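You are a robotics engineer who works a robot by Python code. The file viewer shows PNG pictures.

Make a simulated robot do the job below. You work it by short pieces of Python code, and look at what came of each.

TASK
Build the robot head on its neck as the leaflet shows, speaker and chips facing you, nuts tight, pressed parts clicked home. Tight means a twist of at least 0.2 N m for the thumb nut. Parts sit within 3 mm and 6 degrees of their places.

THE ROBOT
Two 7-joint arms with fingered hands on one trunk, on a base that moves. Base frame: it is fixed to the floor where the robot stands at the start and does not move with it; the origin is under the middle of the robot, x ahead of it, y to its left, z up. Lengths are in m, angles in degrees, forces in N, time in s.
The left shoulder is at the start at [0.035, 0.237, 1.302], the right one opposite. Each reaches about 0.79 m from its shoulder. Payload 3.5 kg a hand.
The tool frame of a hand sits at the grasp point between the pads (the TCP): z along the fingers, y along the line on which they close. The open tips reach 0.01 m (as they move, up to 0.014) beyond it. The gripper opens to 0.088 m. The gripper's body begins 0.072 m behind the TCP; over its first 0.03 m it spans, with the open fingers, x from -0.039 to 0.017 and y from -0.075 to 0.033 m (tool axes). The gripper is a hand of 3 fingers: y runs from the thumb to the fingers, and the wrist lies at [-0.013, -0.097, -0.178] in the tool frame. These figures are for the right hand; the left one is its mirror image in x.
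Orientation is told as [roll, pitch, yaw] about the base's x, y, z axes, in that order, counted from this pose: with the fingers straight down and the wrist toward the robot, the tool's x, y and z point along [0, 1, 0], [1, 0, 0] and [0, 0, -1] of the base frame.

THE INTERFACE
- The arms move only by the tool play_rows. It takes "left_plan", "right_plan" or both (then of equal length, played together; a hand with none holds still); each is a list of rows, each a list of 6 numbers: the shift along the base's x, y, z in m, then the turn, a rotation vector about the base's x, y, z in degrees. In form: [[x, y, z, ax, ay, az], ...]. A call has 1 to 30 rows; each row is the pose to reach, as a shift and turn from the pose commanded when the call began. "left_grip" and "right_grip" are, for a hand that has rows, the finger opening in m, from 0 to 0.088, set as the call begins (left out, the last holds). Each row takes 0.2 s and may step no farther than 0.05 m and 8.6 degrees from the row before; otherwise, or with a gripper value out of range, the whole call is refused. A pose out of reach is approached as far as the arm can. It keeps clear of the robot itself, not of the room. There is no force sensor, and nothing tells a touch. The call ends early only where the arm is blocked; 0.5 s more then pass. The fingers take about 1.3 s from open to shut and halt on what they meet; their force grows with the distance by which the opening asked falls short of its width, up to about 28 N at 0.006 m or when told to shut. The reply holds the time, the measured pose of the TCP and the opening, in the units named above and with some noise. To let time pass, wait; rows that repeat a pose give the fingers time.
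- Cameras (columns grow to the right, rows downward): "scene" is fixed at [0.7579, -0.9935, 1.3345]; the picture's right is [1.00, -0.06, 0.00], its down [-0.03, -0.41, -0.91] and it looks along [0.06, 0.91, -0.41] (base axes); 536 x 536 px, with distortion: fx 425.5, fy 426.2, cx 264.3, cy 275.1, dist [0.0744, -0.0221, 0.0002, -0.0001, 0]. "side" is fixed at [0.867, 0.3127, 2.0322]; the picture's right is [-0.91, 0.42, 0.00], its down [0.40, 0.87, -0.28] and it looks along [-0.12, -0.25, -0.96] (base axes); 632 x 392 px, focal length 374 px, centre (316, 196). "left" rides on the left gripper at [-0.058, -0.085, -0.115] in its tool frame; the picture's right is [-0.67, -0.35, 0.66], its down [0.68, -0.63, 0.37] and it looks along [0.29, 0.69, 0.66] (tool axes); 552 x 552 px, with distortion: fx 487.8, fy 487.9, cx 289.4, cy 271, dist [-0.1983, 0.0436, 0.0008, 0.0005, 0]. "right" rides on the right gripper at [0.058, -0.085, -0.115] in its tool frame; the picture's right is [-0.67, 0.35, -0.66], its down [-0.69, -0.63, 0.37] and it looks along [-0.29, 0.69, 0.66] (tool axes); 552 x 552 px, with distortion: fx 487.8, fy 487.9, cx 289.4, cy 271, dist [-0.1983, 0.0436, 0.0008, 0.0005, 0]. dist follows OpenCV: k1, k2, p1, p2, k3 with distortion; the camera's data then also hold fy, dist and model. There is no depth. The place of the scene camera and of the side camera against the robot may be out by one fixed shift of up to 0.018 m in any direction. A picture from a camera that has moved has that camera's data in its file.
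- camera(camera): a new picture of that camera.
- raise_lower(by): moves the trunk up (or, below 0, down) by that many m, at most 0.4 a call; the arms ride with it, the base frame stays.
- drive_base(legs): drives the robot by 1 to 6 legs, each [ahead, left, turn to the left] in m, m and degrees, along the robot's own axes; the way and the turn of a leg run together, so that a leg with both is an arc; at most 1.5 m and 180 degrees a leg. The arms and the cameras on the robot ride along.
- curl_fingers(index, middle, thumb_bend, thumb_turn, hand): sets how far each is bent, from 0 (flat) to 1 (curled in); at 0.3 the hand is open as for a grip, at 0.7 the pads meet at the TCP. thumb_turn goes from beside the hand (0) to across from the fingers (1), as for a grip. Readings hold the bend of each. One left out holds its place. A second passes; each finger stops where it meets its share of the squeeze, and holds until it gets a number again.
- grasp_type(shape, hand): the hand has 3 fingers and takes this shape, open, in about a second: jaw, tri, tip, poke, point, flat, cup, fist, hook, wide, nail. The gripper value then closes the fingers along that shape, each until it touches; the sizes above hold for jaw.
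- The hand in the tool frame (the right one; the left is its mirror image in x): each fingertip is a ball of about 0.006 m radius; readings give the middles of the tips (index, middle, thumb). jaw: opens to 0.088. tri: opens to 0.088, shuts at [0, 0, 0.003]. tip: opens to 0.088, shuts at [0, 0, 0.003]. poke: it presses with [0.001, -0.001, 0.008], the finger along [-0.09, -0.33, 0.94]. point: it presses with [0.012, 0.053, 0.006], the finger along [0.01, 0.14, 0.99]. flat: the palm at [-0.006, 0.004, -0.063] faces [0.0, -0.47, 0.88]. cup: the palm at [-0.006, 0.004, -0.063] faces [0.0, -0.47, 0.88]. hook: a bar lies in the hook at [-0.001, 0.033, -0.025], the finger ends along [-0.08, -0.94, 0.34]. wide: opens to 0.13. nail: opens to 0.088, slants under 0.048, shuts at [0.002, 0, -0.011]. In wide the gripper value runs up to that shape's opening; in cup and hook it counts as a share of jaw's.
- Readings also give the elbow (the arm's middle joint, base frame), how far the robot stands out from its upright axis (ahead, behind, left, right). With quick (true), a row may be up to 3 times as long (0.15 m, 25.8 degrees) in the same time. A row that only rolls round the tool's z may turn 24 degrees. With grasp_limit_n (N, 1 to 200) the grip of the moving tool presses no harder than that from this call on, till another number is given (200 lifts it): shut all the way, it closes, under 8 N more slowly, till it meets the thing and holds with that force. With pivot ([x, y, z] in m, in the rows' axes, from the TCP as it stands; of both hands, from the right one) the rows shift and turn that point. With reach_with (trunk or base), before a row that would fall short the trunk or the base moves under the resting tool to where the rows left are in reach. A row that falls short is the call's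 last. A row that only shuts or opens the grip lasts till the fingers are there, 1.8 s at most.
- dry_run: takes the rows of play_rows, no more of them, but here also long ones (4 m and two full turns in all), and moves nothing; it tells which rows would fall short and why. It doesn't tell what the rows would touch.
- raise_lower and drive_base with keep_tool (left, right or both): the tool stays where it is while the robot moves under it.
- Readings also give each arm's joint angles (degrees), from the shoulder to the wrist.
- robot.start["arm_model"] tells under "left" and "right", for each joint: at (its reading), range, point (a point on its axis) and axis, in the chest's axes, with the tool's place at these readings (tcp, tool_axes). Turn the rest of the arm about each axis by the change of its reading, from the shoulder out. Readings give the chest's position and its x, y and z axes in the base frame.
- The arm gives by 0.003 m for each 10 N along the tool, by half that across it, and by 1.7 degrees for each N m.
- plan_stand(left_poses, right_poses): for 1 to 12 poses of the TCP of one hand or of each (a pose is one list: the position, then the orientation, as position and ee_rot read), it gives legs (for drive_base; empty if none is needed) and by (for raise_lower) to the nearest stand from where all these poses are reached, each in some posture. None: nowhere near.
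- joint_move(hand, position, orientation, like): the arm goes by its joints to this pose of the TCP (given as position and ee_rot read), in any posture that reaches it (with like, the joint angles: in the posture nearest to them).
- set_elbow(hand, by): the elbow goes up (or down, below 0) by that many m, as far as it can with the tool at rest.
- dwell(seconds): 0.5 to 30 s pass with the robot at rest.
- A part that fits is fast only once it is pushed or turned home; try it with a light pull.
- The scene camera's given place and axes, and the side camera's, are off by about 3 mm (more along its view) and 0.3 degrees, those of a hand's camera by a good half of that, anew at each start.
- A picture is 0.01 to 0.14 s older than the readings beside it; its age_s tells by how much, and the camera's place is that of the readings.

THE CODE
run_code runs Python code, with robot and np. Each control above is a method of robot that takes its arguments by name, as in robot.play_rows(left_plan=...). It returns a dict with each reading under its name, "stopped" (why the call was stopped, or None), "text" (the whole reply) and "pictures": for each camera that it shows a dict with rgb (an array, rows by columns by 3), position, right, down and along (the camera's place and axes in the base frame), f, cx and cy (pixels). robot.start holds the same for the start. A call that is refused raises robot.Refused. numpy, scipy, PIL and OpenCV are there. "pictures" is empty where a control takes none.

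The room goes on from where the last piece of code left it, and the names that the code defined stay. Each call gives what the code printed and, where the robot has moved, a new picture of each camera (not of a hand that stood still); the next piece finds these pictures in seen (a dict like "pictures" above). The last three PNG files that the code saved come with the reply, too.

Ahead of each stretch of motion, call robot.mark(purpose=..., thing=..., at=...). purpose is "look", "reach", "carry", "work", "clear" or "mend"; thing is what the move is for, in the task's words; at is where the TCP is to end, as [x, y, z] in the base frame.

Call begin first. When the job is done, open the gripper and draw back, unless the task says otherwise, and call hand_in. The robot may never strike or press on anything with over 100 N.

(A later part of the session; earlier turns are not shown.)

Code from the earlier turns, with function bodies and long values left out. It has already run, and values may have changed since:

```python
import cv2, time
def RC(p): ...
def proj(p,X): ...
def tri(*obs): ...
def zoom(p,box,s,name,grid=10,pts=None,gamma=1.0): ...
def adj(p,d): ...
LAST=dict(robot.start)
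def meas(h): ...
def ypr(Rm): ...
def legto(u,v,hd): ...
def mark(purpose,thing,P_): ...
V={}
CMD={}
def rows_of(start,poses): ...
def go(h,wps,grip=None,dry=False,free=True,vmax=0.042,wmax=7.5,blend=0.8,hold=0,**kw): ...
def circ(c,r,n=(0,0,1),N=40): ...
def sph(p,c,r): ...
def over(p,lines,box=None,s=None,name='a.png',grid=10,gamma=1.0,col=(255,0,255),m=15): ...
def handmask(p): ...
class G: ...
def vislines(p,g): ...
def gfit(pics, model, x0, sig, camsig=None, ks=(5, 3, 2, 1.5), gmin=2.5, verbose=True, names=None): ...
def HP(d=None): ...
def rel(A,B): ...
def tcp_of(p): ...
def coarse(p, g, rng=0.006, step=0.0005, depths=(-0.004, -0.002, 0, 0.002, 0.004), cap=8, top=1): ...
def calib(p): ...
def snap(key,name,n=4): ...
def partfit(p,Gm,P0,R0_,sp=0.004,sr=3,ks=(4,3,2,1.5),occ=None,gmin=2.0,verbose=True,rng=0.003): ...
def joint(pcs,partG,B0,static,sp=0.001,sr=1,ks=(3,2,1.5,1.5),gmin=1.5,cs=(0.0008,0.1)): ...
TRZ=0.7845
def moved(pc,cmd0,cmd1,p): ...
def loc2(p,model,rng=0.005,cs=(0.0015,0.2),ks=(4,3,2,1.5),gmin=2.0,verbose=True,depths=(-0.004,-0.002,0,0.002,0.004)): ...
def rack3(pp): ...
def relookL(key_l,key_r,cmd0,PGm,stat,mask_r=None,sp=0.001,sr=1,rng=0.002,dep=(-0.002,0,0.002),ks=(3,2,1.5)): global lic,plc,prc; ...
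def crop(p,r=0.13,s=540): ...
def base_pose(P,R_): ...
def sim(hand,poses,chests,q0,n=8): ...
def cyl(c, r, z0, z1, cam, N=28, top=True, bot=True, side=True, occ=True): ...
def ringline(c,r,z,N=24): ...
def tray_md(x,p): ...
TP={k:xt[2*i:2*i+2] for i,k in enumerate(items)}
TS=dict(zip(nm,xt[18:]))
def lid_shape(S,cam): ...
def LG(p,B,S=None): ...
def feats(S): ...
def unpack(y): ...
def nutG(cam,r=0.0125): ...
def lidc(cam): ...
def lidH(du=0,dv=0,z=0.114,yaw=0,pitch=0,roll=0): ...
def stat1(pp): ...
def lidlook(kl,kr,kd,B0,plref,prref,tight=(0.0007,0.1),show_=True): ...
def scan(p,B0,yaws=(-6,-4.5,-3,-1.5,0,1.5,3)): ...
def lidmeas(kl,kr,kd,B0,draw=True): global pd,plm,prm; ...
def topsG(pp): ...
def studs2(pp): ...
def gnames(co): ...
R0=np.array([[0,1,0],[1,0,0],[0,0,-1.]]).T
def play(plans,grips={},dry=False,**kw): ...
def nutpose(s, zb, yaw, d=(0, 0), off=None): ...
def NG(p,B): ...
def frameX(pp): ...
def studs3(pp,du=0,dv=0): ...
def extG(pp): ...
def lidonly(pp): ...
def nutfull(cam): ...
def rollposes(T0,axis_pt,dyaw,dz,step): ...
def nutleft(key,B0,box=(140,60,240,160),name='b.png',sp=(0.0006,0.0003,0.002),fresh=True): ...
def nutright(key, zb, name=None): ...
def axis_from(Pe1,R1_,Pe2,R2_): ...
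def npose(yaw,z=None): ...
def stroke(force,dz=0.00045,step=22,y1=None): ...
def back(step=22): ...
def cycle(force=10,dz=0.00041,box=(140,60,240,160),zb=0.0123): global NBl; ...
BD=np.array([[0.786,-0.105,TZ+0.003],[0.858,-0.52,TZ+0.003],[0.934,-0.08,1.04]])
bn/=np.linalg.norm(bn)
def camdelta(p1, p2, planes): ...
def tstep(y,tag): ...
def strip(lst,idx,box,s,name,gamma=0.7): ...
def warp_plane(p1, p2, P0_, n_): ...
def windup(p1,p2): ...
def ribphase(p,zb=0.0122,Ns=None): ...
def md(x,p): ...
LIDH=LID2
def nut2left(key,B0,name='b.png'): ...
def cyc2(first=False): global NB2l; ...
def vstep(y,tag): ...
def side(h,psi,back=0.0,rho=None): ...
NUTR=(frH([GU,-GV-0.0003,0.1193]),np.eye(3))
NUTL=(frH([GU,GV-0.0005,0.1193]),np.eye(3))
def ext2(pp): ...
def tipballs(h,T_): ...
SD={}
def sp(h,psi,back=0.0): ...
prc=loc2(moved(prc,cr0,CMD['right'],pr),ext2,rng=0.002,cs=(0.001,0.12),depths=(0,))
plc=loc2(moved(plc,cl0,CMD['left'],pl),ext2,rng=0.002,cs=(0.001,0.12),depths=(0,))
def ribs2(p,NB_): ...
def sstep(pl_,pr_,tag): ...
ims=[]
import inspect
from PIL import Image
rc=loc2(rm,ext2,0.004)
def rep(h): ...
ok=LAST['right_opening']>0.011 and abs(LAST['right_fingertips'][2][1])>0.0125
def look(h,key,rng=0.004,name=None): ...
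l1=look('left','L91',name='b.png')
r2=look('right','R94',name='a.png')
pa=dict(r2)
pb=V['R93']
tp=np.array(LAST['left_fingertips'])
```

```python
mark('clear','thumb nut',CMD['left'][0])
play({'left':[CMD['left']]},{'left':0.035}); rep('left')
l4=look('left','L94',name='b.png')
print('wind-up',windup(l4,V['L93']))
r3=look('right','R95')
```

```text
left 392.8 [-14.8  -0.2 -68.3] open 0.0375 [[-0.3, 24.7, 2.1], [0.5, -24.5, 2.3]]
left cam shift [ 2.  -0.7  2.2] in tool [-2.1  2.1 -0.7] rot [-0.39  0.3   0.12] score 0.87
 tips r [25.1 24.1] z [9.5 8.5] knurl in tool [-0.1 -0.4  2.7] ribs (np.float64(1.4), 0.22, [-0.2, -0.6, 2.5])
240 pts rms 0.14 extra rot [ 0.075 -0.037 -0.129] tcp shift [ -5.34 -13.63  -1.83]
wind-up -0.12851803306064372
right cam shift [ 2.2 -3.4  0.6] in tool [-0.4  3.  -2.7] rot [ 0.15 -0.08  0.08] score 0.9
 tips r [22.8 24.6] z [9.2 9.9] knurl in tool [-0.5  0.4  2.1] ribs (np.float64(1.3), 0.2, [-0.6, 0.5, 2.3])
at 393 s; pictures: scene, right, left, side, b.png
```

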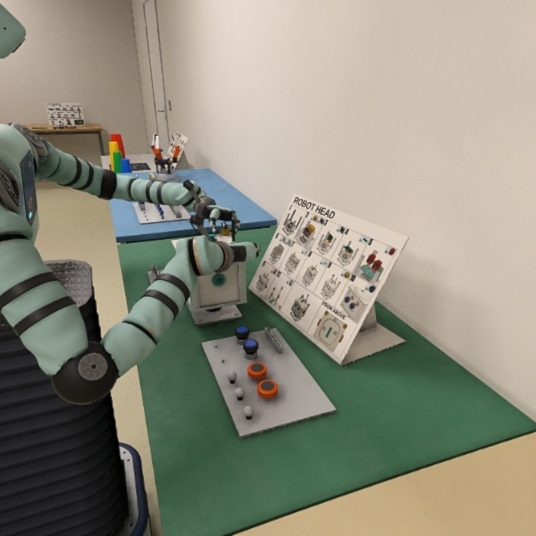

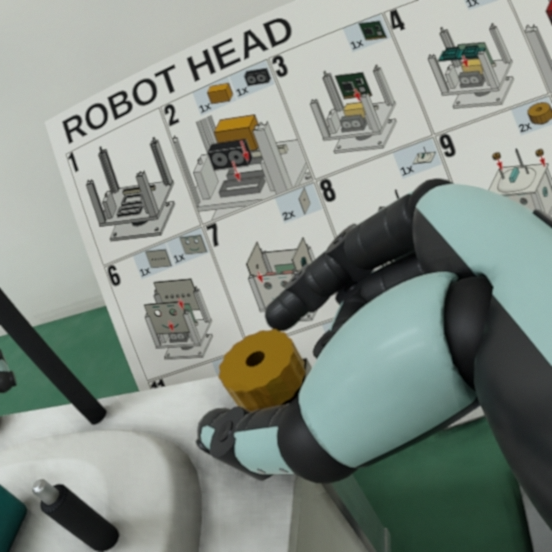

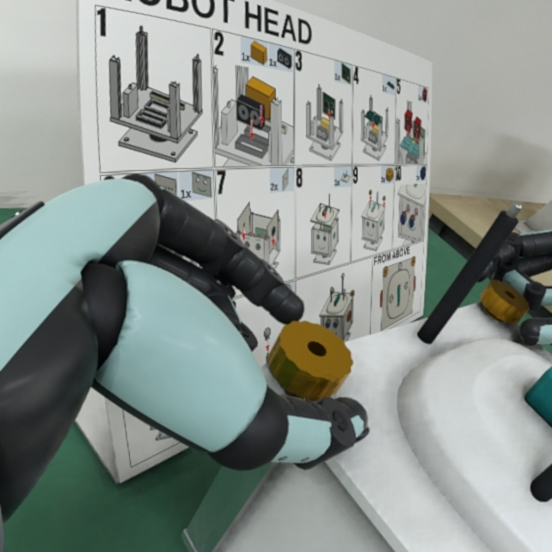

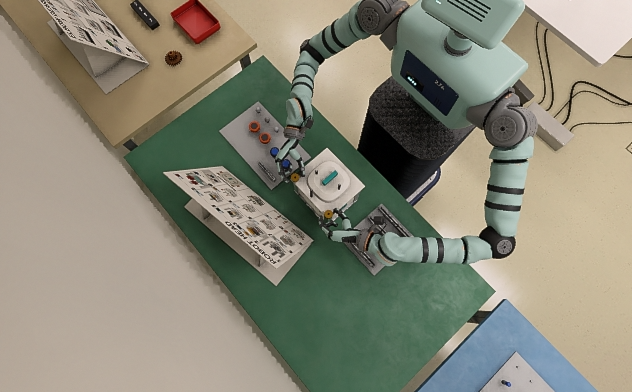

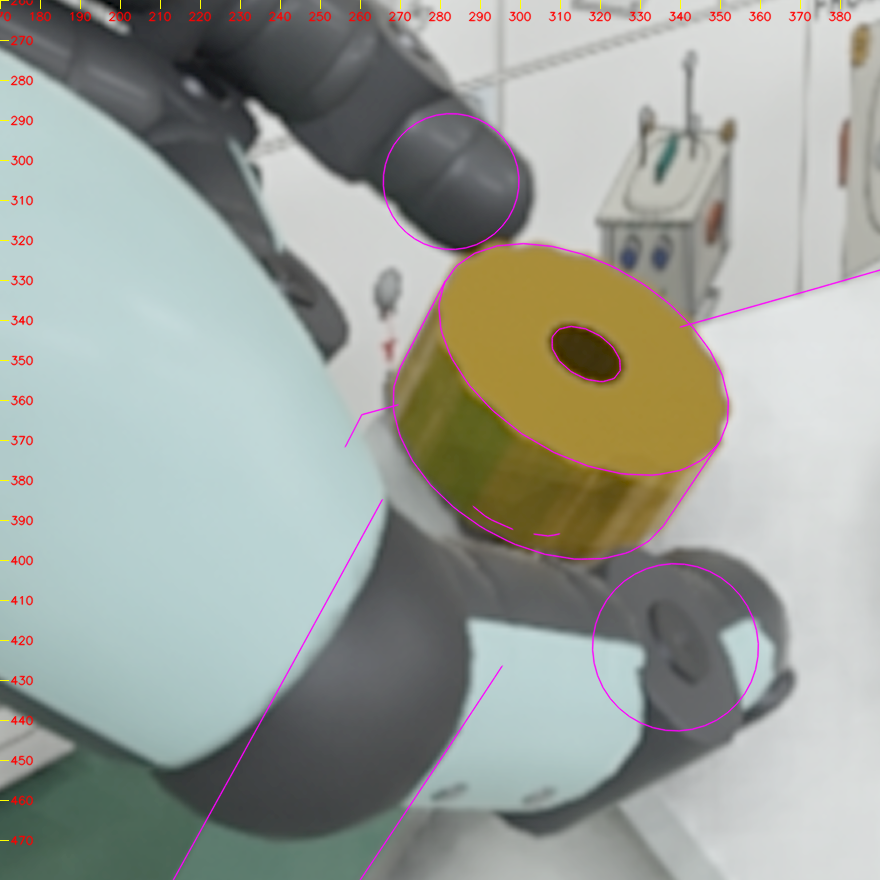

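```python
print(TP,TS); print(ypr(HP()[1]@R0).round(2), ypr(LIDH[1]@R0).round(2))
print([k for k in V if k[0]=='R'][-45:])
for k in ['R57','R58','R59','R60','R79','R80','R81']:
    if k in V:
        p=V[k]
        for n in TP:
            if 'nut' in n:
                q=proj(p,np.array([[TP[n][0],TP[n][1],TRZ+0.014]]))[0]; print(k,n,q.round(),np.linalg.norm(p['position']-np.r_[TP[n][:2],TRZ]).round(3),tcp_of(p)[0].round(3))
print(windup(l1,V['L92']))
```

```text
{'nut1': array([ 0.7285, -0.4675]), 'nut2': array([ 0.6706, -0.6075]), 'ear1': array([ 0.6719, -0.5005]), 'ear2': array([ 0.6723, -0.5606]), 'eye1': array([ 0.6811, -0.37  ]), 'eye2': array([ 0.6815, -0.4303]), 'b1': array([ 0.6187, -0.5009]), 'b2': array([ 0.6191, -0.553 ]), 'b3': array([ 0.6193, -0.6051])} {'nr': np.float64(0.012526761810111316), 'nh': np.float64(0.013890877284783628), 'nhr': np.float64(0.0029307274929285007), 'er': np.float64(0.019665936311985995), 'eh0': np.float64(0.008336224824542972), 'eh1': np.float64(0.019092793341299995), 'edr': np.float64(0.013140514445400231), 'edz': np.float64(0.02127256511697389), 'yr': np.float64(0.016431958655695203), 'y0': np.float64(0.021401545707201687), 'y1': np.float64(0.032117842835489074), 'ybr': np.float64(0.012054947762284319), 'ybz': np.float64(0.03342129369943149), 'hr': np.float64(0.013827273314861138), 'hh': np.float64(0.012999994984706576), 'br': np.float64(0.009437095181732417), 'bz': np.float64(0.014727653186905736), 'sr': np.float64(0.005184203180863352)}
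[0.29 0.   0.  ] [0.87 0.   0.  ]
['Rt1', 'Rt2', 'Rt3', 'Rt4', 'Rt5', 'Rt6', 'Rt7', 'R80', 'R81', 'R82', 'R83', 'R84', 'R85', 'R86', 'R87', 'Rn79', 'Rn80', 'Rn81', 'Rn82', 'Rn83', 'Rn84', 'Rn85', 'R88a', 'R88', 'Ru0', 'Ru1', 'Ru2', 'Ru3', 'Rv0', 'Rv00', 'Rv1', 'Rv2', 'Rv3', 'Rv4', 'R89', 'R90', 'R91', 'Rs0', 'Rs1', 'Rs2', 'Rs3', 'R92', 'R93', 'R94', 'R95']
R57 nut1 [-107.  537.] 0.317 [ 0.754 -0.381  0.995]
R57 nut2 [-24735.  12558.] 0.342 [ 0.754 -0.381  0.995]
R58 nut1 [197. 402.] 0.199 [ 0.725 -0.467  0.841]
R58 nut2 [-754.  706.] 0.179 [ 0.725 -0.467  0.841]
R59 nut1 [275. 362.] 0.162 [ 0.728 -0.47   0.796]
R59 nut2 [-2716.  1300.] 0.136 [ 0.728 -0.47   0.796]
R60 nut1 [275. 362.] 0.162 [ 0.728 -0.469  0.795]
R60 nut2 [-2952.  1373.] 0.135 [ 0.728 -0.469  0.795]
R79 nut1 [402. 330.] 0.544 [ 0.719 -0.114  0.969]
R79 nut2 [472. 356.] 0.666 [ 0.719 -0.114  0.969]
R80 nut1 [117.  83.] 0.268 [ 0.67  -0.61   0.855]
R80 nut2 [174. 393.] 0.211 [ 0.67  -0.61   0.855]
R81 nut1 [188.   5.] 0.23 [ 0.668 -0.605  0.795]
R81 nut2 [280. 367.] 0.163 [ 0.668 -0.605  0.795]
250 pts rms 0.03 extra rot [ 0.215 -0.047 -0.043] tcp shift [ 0.43 -3.5   0.97]
-0.04342856112098561
at 393 s; pictures: none, as the robot has not moved
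```

```python
for k,n in(('R58','nut1'),('R59','nut1'),('R80','nut2'),('R81','nut2')):
    p=V[k]
    try:
        B=partfit(p,lambda c:cyl((0,0),0.0125,0.004,0.014,c)+ringline((0,0),0.003,0.014,14),np.r_[TP[n],TRZ],np.eye(3),sp=0.003,sr=0.01,rng=0.008,verbose=False)
        print(k,n,B[0].round(4),ribs2(p,B))
    except Exception as e: print(k,e)
for k in V:
    if k.startswith(('Rt','Ru','Rv')) or k in('R79','R88','R88a','R89','R90'):
        try: print(k,round(ypr(V[k]['tcp'][1])[0],1),V[k]['open'],ribphase(V[k]))
        except Exception as e: print(k,'x')
```

```text
R58 nut1 [ 0.7273 -0.4661  0.7818] (np.float64(13.0), 0.17, [-2.6, -0.0, 50.4])
R59 nut1 [ 0.7282 -0.4686  0.7861] (np.float64(11.7), 0.14, [-0.3, 0.9, 0.2])
R80 nut2 [ 0.6714 -0.6057  0.7826] (np.float64(13.5), 0.18, [3.2, 3.0, 63.4])
R81 nut2 [ 0.6684 -0.6053  0.7853] (np.float64(14.4), 0.2, [-0.2, -0.0, 0.5])
R79 -51.1 0.03 (np.float64(18.030977619428732), np.float64(0.10116235632476955))
Rt0 18.0 0.0178 (np.float64(17.42888161577457), np.float64(0.12279257774734703))
Rt1 8.3 0.0158 (np.float64(15.732915621524754), np.float64(0.053857894108805864))
Rt2 -2.0 0.014 (np.float64(14.384640953283885), np.float64(0.0885137126353241))
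Rt3 -12.2 0.0139 (np.float64(8.189787001198342), np.float64(0.05238477051397084))
Rt4 -21.9 0.0129 (np.float64(10.577575607517797), np.float64(0.046240841795427645))
Rt5 -32.0 0.0137 (np.float64(3.298001476467576), np.float64(0.07442206125132056))
Rt6 -32.1 0.0141 (np.float64(22.389931524908338), np.float64(0.04563936360740036))
Rt7 -32.3 0.0311 (np.float64(22.35838079743933), np.float64(0.09840101873945545))
R88a 128.7 0.0288 (np.float64(17.335135551265097), np.float64(0.12401162687396397))
R88 0.0 0.0174 (np.float64(9.921400716265067), np.float64(0.049674472996966396))
Ru0 -24.3 0.0172 (np.float64(14.935101762542438), np.float64(0.05393837267684478))
Ru1 -47.9 0.0167 (np.float64(19.847263743911512), np.float64(0.05783654767214951))
Ru2 -47.9 0.0168 (np.float64(19.762922416960343), np.float64(0.056613097940971746))
Ru3 -48.0 0.03 (np.float64(19.914590118237626), np.float64(0.1188974083085907))
Rv0 71.9 0.0308 (np.float64(17.165476963244757), np.float64(0.07934390742002563))
Rv00 71.9 0.0308 (np.float64(17.174852189443385), np.float64(0.07834517334931694))
Rv1 57.2 0.0149 (np.float64(18.553661140417084), np.float64(0.07000892384599153))
Rv2 41.8 0.0146 (np.float64(14.028425580649163), np.float64(0.04937082913181267))
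Rv3 27.2 0.0133 (np.float64(7.525406648710014), np.float64(0.06462496273469569))
Rv4 12.0 0.0133 (np.float64(21.462786214328332), np.float64(0.07704609748414663))
R89 11.9 0.0859 (np.float64(22.275302106565647), np.float64(0.09762429044180408))
R90 45.1 0.0338 (np.float64(9.965532913269513), np.float64(0.042800550604753546))
at 393 s; pictures: none, as the robot has not moved
```

```python
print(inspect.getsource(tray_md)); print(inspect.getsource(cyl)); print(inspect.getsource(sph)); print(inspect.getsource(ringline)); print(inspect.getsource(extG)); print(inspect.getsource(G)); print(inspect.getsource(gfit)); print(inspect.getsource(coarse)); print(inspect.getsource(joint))
ims=[zoom(V[k],(0,0,552,552),1.0,None,grid=50,gamma=0.7) for k in('R57','R58','R80','R81')]
Image.fromarray(np.vstack([np.hstack(ims[:2]),np.hstack(ims[2:])])).save('a.png')
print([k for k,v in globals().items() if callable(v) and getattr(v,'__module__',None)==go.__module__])
```

```text
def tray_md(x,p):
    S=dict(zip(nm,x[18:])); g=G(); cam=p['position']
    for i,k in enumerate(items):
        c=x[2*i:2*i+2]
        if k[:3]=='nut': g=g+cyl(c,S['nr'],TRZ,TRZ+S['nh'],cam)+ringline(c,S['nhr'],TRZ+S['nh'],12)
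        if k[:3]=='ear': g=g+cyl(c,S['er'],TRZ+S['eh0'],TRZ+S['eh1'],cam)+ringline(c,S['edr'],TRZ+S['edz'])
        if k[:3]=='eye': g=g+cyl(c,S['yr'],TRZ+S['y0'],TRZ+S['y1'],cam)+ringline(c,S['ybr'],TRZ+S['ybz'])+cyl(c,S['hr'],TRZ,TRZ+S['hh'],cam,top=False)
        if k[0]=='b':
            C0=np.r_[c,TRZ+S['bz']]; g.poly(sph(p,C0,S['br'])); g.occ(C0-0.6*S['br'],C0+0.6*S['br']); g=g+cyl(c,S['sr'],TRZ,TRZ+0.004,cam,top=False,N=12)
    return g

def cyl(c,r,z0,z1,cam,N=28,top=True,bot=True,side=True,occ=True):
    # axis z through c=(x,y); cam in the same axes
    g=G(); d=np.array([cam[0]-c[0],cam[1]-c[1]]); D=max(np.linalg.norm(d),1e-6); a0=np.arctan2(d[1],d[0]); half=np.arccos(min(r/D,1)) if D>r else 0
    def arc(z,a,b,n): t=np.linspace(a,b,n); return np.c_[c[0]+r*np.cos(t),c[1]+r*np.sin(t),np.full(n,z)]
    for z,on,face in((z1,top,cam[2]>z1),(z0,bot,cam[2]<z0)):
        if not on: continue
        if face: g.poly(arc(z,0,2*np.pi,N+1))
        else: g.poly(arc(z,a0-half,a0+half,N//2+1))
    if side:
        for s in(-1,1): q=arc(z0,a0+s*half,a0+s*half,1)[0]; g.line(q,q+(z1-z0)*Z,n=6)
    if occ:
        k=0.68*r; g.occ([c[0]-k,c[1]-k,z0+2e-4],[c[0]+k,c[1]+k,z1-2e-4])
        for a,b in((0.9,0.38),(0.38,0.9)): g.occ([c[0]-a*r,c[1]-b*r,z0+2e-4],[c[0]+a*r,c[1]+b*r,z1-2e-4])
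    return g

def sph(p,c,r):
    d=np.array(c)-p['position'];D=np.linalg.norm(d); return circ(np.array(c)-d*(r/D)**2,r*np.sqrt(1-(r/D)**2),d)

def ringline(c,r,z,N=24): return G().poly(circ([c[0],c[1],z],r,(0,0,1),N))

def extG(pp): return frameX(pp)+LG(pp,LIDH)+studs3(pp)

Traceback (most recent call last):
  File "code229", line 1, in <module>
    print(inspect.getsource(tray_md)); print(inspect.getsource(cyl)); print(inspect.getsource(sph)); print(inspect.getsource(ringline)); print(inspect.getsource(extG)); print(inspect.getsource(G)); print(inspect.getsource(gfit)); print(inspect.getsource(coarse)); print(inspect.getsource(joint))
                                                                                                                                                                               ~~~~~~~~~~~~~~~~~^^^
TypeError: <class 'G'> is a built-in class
at 393 s; pictures: none, as the robot has not moved
```

```python
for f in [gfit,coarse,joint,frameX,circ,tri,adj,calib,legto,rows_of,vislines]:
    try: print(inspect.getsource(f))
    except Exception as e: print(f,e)
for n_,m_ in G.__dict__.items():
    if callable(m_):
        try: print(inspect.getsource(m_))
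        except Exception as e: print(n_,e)
ims=[zoom(V[k],(0,0,552,552),1.0,None,grid=50,gamma=0.7) for k in('R57','R58','R80','R81')]
Image.fromarray(np.vstack([np.hstack(ims[:2]),np.hstack(ims[2:])])).save('a.png')
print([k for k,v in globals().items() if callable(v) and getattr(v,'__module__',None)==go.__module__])
```

```text
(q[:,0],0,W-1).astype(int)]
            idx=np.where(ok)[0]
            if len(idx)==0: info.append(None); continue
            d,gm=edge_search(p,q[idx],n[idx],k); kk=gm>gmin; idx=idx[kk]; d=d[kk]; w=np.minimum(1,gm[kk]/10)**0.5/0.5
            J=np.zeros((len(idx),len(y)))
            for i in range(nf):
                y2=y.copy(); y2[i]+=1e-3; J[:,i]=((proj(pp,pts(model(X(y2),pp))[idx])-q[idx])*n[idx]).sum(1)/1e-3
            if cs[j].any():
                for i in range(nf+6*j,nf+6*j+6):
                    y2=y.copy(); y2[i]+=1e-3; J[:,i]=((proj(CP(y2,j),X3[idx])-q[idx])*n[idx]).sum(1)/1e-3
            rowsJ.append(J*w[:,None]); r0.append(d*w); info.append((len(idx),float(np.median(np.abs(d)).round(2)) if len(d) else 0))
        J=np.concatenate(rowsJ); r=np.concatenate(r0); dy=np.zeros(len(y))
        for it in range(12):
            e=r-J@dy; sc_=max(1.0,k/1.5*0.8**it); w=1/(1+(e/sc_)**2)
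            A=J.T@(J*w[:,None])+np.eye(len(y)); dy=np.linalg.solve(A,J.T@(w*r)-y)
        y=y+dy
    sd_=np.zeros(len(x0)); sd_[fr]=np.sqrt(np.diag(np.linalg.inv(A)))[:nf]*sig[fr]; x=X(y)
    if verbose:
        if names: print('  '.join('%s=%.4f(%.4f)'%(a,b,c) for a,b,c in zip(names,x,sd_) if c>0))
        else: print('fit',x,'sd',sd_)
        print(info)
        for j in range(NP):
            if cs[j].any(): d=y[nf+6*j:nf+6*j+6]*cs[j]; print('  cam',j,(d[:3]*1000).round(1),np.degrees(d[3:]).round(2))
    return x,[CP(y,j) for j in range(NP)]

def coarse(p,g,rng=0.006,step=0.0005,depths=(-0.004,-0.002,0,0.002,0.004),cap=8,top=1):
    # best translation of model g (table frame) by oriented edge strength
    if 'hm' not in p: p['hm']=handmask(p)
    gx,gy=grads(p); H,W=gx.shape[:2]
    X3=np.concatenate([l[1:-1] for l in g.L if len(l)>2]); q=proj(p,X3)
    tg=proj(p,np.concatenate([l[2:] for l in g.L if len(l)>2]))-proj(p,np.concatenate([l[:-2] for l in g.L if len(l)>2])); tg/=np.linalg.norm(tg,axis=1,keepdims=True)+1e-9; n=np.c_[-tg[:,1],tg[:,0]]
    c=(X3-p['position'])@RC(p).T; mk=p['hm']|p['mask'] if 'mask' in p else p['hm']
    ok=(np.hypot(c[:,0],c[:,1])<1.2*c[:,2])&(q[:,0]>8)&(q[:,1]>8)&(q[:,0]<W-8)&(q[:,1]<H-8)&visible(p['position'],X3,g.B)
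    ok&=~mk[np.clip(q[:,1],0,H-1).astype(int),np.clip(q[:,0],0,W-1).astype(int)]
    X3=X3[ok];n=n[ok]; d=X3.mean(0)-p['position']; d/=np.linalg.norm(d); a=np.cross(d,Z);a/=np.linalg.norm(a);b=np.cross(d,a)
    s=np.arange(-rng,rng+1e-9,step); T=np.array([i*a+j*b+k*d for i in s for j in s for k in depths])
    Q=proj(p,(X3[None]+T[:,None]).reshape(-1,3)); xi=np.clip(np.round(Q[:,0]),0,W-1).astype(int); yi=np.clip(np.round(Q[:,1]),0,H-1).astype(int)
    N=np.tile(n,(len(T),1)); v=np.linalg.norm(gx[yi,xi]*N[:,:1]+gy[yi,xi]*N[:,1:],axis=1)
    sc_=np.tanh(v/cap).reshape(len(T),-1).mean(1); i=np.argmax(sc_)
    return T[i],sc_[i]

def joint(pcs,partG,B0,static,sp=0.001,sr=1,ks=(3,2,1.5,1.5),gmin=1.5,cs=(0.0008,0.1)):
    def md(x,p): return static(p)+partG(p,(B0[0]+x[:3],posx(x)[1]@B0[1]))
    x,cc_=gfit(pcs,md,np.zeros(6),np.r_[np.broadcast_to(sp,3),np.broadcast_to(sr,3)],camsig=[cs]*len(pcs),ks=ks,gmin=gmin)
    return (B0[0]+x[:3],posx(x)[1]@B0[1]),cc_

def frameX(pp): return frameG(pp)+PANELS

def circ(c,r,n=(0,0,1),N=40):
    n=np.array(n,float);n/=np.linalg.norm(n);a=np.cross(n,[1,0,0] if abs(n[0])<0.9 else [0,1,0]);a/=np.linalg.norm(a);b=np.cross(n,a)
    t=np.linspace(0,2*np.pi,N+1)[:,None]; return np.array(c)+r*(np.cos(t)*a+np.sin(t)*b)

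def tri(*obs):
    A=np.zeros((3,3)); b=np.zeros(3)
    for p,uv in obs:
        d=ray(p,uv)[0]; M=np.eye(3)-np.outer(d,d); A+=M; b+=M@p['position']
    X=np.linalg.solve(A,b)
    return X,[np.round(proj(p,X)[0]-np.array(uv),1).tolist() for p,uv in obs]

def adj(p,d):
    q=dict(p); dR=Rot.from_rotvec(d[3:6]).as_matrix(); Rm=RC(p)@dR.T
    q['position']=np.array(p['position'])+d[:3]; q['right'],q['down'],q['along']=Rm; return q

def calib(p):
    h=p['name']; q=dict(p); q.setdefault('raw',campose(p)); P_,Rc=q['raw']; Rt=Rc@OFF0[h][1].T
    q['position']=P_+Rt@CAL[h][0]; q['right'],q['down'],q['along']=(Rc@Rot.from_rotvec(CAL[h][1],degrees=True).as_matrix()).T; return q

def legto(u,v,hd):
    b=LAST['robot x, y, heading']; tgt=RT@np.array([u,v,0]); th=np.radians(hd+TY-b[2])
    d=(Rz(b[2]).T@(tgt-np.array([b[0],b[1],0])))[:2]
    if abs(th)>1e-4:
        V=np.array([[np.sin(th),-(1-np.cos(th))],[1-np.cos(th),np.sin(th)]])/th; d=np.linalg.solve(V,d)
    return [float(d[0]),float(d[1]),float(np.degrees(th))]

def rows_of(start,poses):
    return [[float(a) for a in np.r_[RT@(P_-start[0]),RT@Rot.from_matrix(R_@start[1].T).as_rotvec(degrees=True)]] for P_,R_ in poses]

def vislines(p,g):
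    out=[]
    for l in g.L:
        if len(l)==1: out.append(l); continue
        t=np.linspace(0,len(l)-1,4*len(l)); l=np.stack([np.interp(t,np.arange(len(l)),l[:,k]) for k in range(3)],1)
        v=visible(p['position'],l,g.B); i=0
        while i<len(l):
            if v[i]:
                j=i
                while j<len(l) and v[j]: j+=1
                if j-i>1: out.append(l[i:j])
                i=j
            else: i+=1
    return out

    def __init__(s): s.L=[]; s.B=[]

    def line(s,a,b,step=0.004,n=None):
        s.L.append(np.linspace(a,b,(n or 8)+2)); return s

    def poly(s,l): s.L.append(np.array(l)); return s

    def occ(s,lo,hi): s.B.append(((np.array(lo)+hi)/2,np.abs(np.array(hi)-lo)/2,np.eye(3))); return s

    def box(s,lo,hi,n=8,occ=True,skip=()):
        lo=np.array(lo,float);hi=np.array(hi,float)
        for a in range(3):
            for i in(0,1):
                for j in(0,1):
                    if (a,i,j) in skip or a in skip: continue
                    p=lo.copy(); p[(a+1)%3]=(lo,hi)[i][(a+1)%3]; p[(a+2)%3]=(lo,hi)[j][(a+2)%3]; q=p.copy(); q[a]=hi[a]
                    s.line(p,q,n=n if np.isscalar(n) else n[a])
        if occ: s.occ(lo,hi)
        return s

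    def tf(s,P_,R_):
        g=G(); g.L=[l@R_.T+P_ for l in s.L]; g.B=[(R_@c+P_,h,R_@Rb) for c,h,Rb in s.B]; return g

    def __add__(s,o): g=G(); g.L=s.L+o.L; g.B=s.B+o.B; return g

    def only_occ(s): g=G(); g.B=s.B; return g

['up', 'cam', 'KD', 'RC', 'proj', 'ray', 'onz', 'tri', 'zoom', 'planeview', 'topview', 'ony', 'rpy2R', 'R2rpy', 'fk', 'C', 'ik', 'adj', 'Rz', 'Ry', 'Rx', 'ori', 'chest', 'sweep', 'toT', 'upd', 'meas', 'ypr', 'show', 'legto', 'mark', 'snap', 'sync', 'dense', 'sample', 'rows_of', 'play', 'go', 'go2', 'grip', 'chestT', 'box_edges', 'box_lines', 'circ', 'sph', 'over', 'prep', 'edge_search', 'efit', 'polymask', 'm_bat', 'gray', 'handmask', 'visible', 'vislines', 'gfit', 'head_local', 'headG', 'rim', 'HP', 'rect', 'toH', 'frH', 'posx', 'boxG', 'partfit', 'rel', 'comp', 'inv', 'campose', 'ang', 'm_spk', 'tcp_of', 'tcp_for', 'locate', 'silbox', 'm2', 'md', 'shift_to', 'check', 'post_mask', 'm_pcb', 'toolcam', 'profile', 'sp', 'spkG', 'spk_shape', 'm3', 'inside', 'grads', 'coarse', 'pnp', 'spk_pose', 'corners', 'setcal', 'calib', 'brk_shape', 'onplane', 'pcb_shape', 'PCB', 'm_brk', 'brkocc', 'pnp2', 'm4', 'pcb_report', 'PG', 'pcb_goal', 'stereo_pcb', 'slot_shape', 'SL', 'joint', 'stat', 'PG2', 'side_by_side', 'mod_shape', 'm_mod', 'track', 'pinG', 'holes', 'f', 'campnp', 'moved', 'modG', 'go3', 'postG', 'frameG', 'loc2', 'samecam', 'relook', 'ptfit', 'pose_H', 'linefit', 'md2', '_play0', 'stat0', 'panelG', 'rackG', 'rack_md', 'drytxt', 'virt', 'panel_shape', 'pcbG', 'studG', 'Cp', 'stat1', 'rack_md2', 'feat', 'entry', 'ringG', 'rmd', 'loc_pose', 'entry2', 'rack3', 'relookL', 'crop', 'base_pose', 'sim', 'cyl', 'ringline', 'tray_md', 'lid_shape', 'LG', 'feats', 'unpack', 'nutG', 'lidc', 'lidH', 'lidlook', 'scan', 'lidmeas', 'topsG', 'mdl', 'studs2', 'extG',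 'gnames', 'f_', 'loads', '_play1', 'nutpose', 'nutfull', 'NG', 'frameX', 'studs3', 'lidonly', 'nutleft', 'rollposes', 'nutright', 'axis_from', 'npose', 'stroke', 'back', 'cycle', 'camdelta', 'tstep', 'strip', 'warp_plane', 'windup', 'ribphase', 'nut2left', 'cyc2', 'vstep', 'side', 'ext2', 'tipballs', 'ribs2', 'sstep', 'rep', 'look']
at 393 s; pictures: a.png
```

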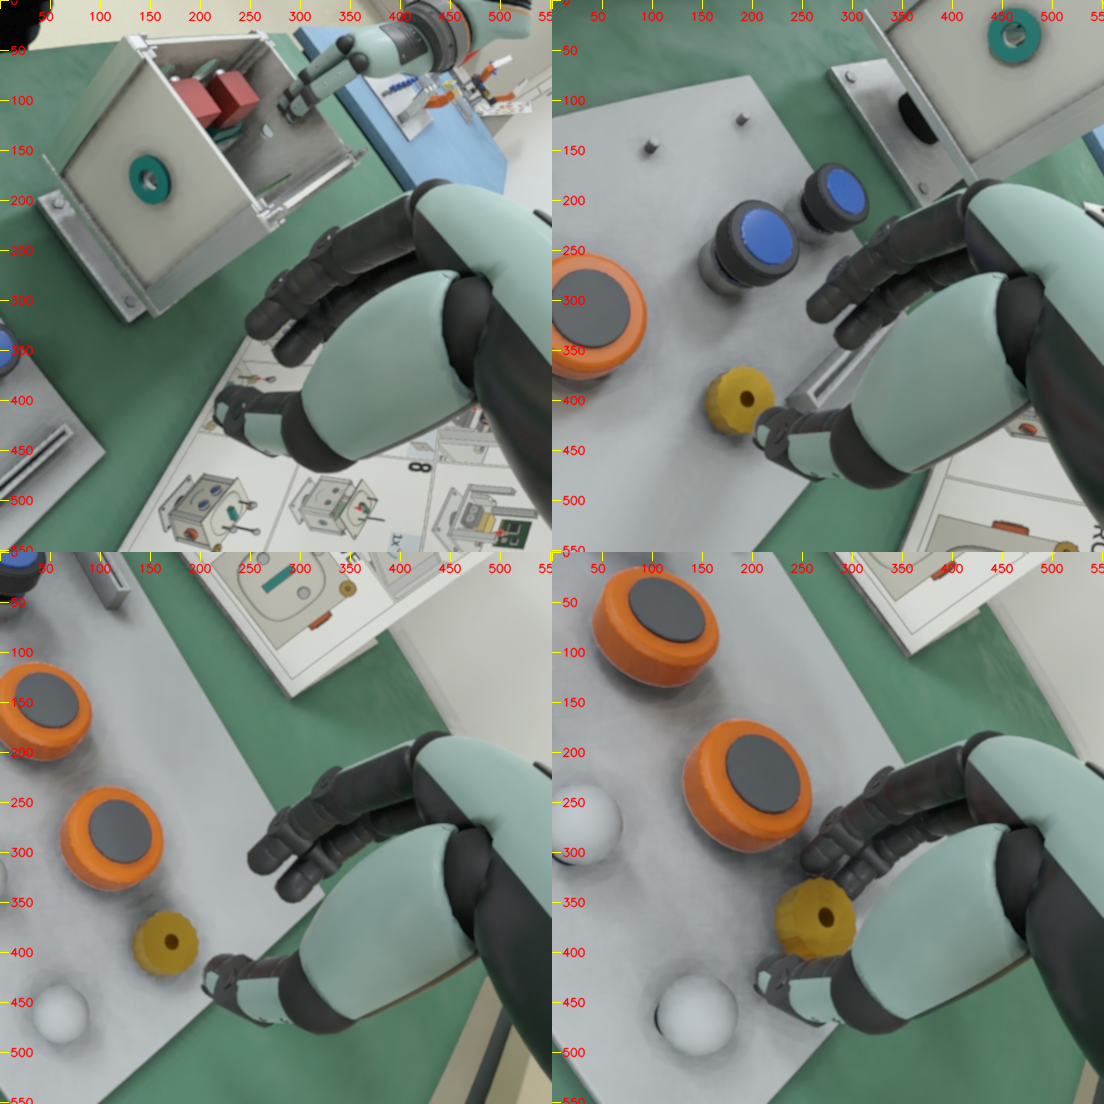

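```python
a=zoom(V['R58'],(135,150,325,310),5,None,gamma=0.5)
zoom(V['R58'],(135,150,325,310),5,'a.png',gamma=0.5)
zoom(V['S92'],(215,315,295,430),8,'b.png',gamma=0.7)
# leaflet steps 10-12 from the best pictures
e1=BD[1]-BD[0]; e2=BD[2]-BD[0]; print(BD)
def leaf(p,a0,a1,b0,b1,s=2400):
    W=int(np.linalg.norm(e1)*(a1-a0)*s); H=int(np.linalg.norm(e2)*(b1-b0)*s)
    A,B=np.meshgrid(np.linspace(a0,a1,W),np.linspace(b1,b0,H)); X=BD[0]+A.reshape(-1,1)*e1+B.reshape(-1,1)*e2
    q=proj(p,X).astype(np.float32)-0.5
    return cv2.remap(p['rgb'].astype(np.uint8),q[:,0].reshape(H,W),q[:,1].reshape(H,W),cv2.INTER_CUBIC)
best=[]
for k,p in V.items():
    if not isinstance(p,dict) or 'rgb' not in p or p.get('name') not in('left','right'): continue
    for nm_,(a,b) in(('s10',(0.9,0.45)),('s11',(0.1,0.17)),('s12',(0.3,0.17))):
        X=BD[0]+a*e1+b*e2; c=(X-p['position'])@RC(p).T
        if c[2]<=0 or np.hypot(*c[:2])>0.7*c[2]: continue
        q=proj(p,X[None])[0]
        if not(40<q[0]<512 and 40<q[1]<512) or (q[0]>200 and q[1]>170 and p['name']=='right') or (q[0]<380 and q[1]>170 and p['name']=='left'): continue
        d=X-p['position']; best.append((nm_,round(abs(d@bn)/np.linalg.norm(d)**3,1),k))
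for n_ in('s10','s11','s12'): print(sorted([b for b in best if b[0]==n_],key=lambda b:-b[1])[:6])
```

```text
[[ 0.786  -0.105   0.7835]
 [ 0.858  -0.52    0.7835]
 [ 0.934  -0.08    1.04  ]]
[('s10', np.float64(3.2), 'R86'), ('s10', np.float64(3.2), 'Rn79'), ('s10', np.float64(3.2), 'Rn80'), ('s10', np.float64(3.2), 'Rn81'), ('s10', np.float64(3.2), 'Rn82'), ('s10', np.float64(3.2), 'Rn83')]
[('s11', np.float64(12.2), 'R20'), ('s11', np.float64(12.1), 'R21'), ('s11', np.float64(12.0), 'R19'), ('s11', np.float64(11.8), 'R16'), ('s11', np.float64(11.7), 'R15'), ('s11', np.float64(11.6), 'R18')]
[('s12', np.float64(9.1), 'L13'), ('s12', np.float64(8.8), 'Ru0'), ('s12', np.float64(8.5), 'L9'), ('s12', np.float64(8.5), 'R88'), ('s12', np.float64(8.5), 'Rv4'), ('s12', np.float64(8.4), 'L11')]
at 393 s; pictures: a.png, b.png
```

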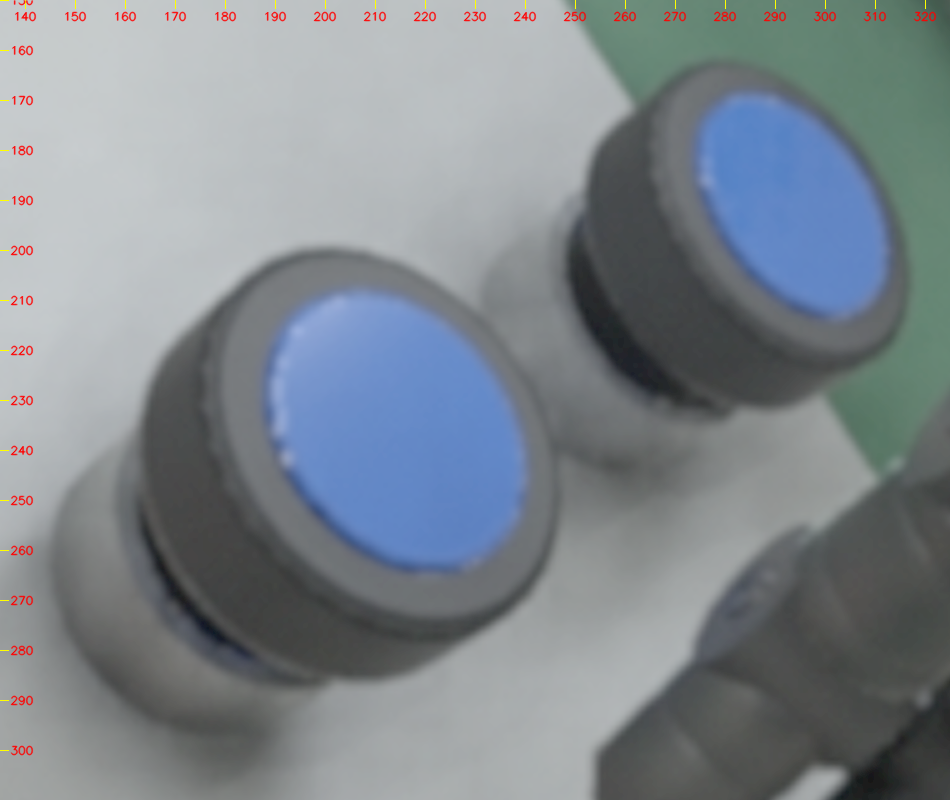

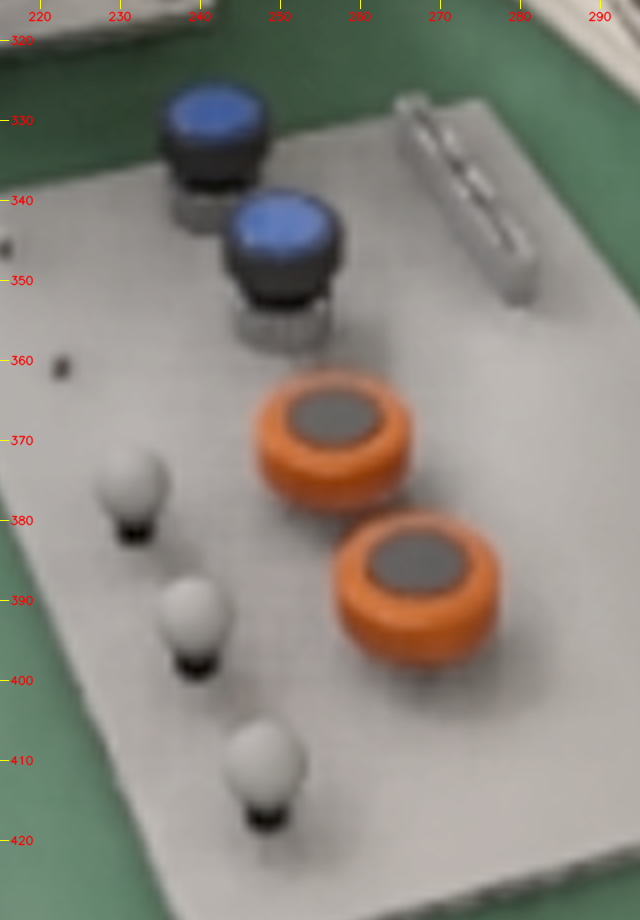

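```python
def cand(a,b):
    out=[]
    for k,p in V.items():
        if not isinstance(p,dict) or 'rgb' not in p or p.get('name') not in('left','right'): continue
        X=np.array([BD[0]+(a+da)*e1+(b+db)*e2 for da in(-0.09,0,0.09) for db in(-0.12,0,0.12)]); c=(X-p['position'])@RC(p).T
        if (c[:,2]<=0).any() or (np.hypot(c[:,0],c[:,1])>0.9*c[:,2]).any(): continue
        q=proj(p,X)
        if (q<3).any() or (q>548).any(): continue
        hm=p['hm'] if 'hm' in p else handmask(p)
        if hm[q[:,1].astype(int),q[:,0].astype(int)].sum()>1: continue
        d=X[4]-p['position']; out.append((round(float(abs(d@bn)/np.linalg.norm(d)**3),1),k))
    return sorted(out)[::-1]
rows=[]
for a,b in((0.9,0.45),(0.11,0.17),(0.31,0.17),(0.6,0.17)):
    cs_=cand(a,b); print(a,b,cs_[:12]); seen_=[]; ims=[]
    for s_,k in cs_:
        if any(np.linalg.norm(V[k]['position']-x)<0.03 for x in seen_): continue
        seen_.append(V[k]['position']); ims.append(leaf(V[k],a-0.13,a+0.13,b-0.17,b+0.17,3000))
        if len(ims)==4: break
    while len(ims)<4: ims.append(np.zeros_like(leaf(V['R92'],a-0.13,a+0.13,b-0.17,b+0.17,3000)))
    rows.append(np.hstack([cv2.resize(i,(330,310)) for i in ims]))
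Image.fromarray(np.vstack(rows)).save('a.png')
Image.fromarray(leaf(V['S92'],0,1,0,1,2600)).save('b.png')
```

```text
0.9 0.45 [(3.2, 'Ru3'), (3.2, 'Ru2'), (3.2, 'Ru1'), (3.2, 'Rn85'), (3.2, 'Rn84'), (3.2, 'Rn83'), (3.2, 'Rn82'), (3.2, 'Rn81'), (3.2, 'Rn80'), (3.2, 'Rn79'), (3.2, 'R86'), (1.7, 'Ls2')]
0.11 0.17 [(12.1, 'R20'), (12.0, 'R21'), (11.9, 'R19'), (11.7, 'R16'), (11.6, 'R15'), (11.5, 'R18'), (11.4, 'R17'), (11.1, 'R42'), (10.4, 'R14'), (8.6, 'Rv4'), (7.8, 'Rv3'), (7.7, 'Rt2')]
0.31 0.17 [(9.0, 'L13'), (8.7, 'Ru0'), (8.5, 'Rv4'), (8.5, 'R88'), (8.5, 'L9'), (8.3, 'Rv3'), (8.3, 'L11'), (8.3, 'L10'), (7.9, 'L8'), (7.1, 'R89'), (7.0, 'L12'), (6.0, 'L91')]
0.6 0.17 [(16.7, 'R13'), (16.5, 'R12'), (13.0, 'R11'), (8.4, 'R70'), (5.3, 'Ru2'), (5.3, 'Ru1'), (5.3, 'Rn81'), (5.3, 'Rn80'), (5.2, 'Ru3'), (5.2, 'Rn85'), (5.2, 'Rn84'), (5.2, 'Rn83')]
at 393 s; pictures: a.png, b.png
```

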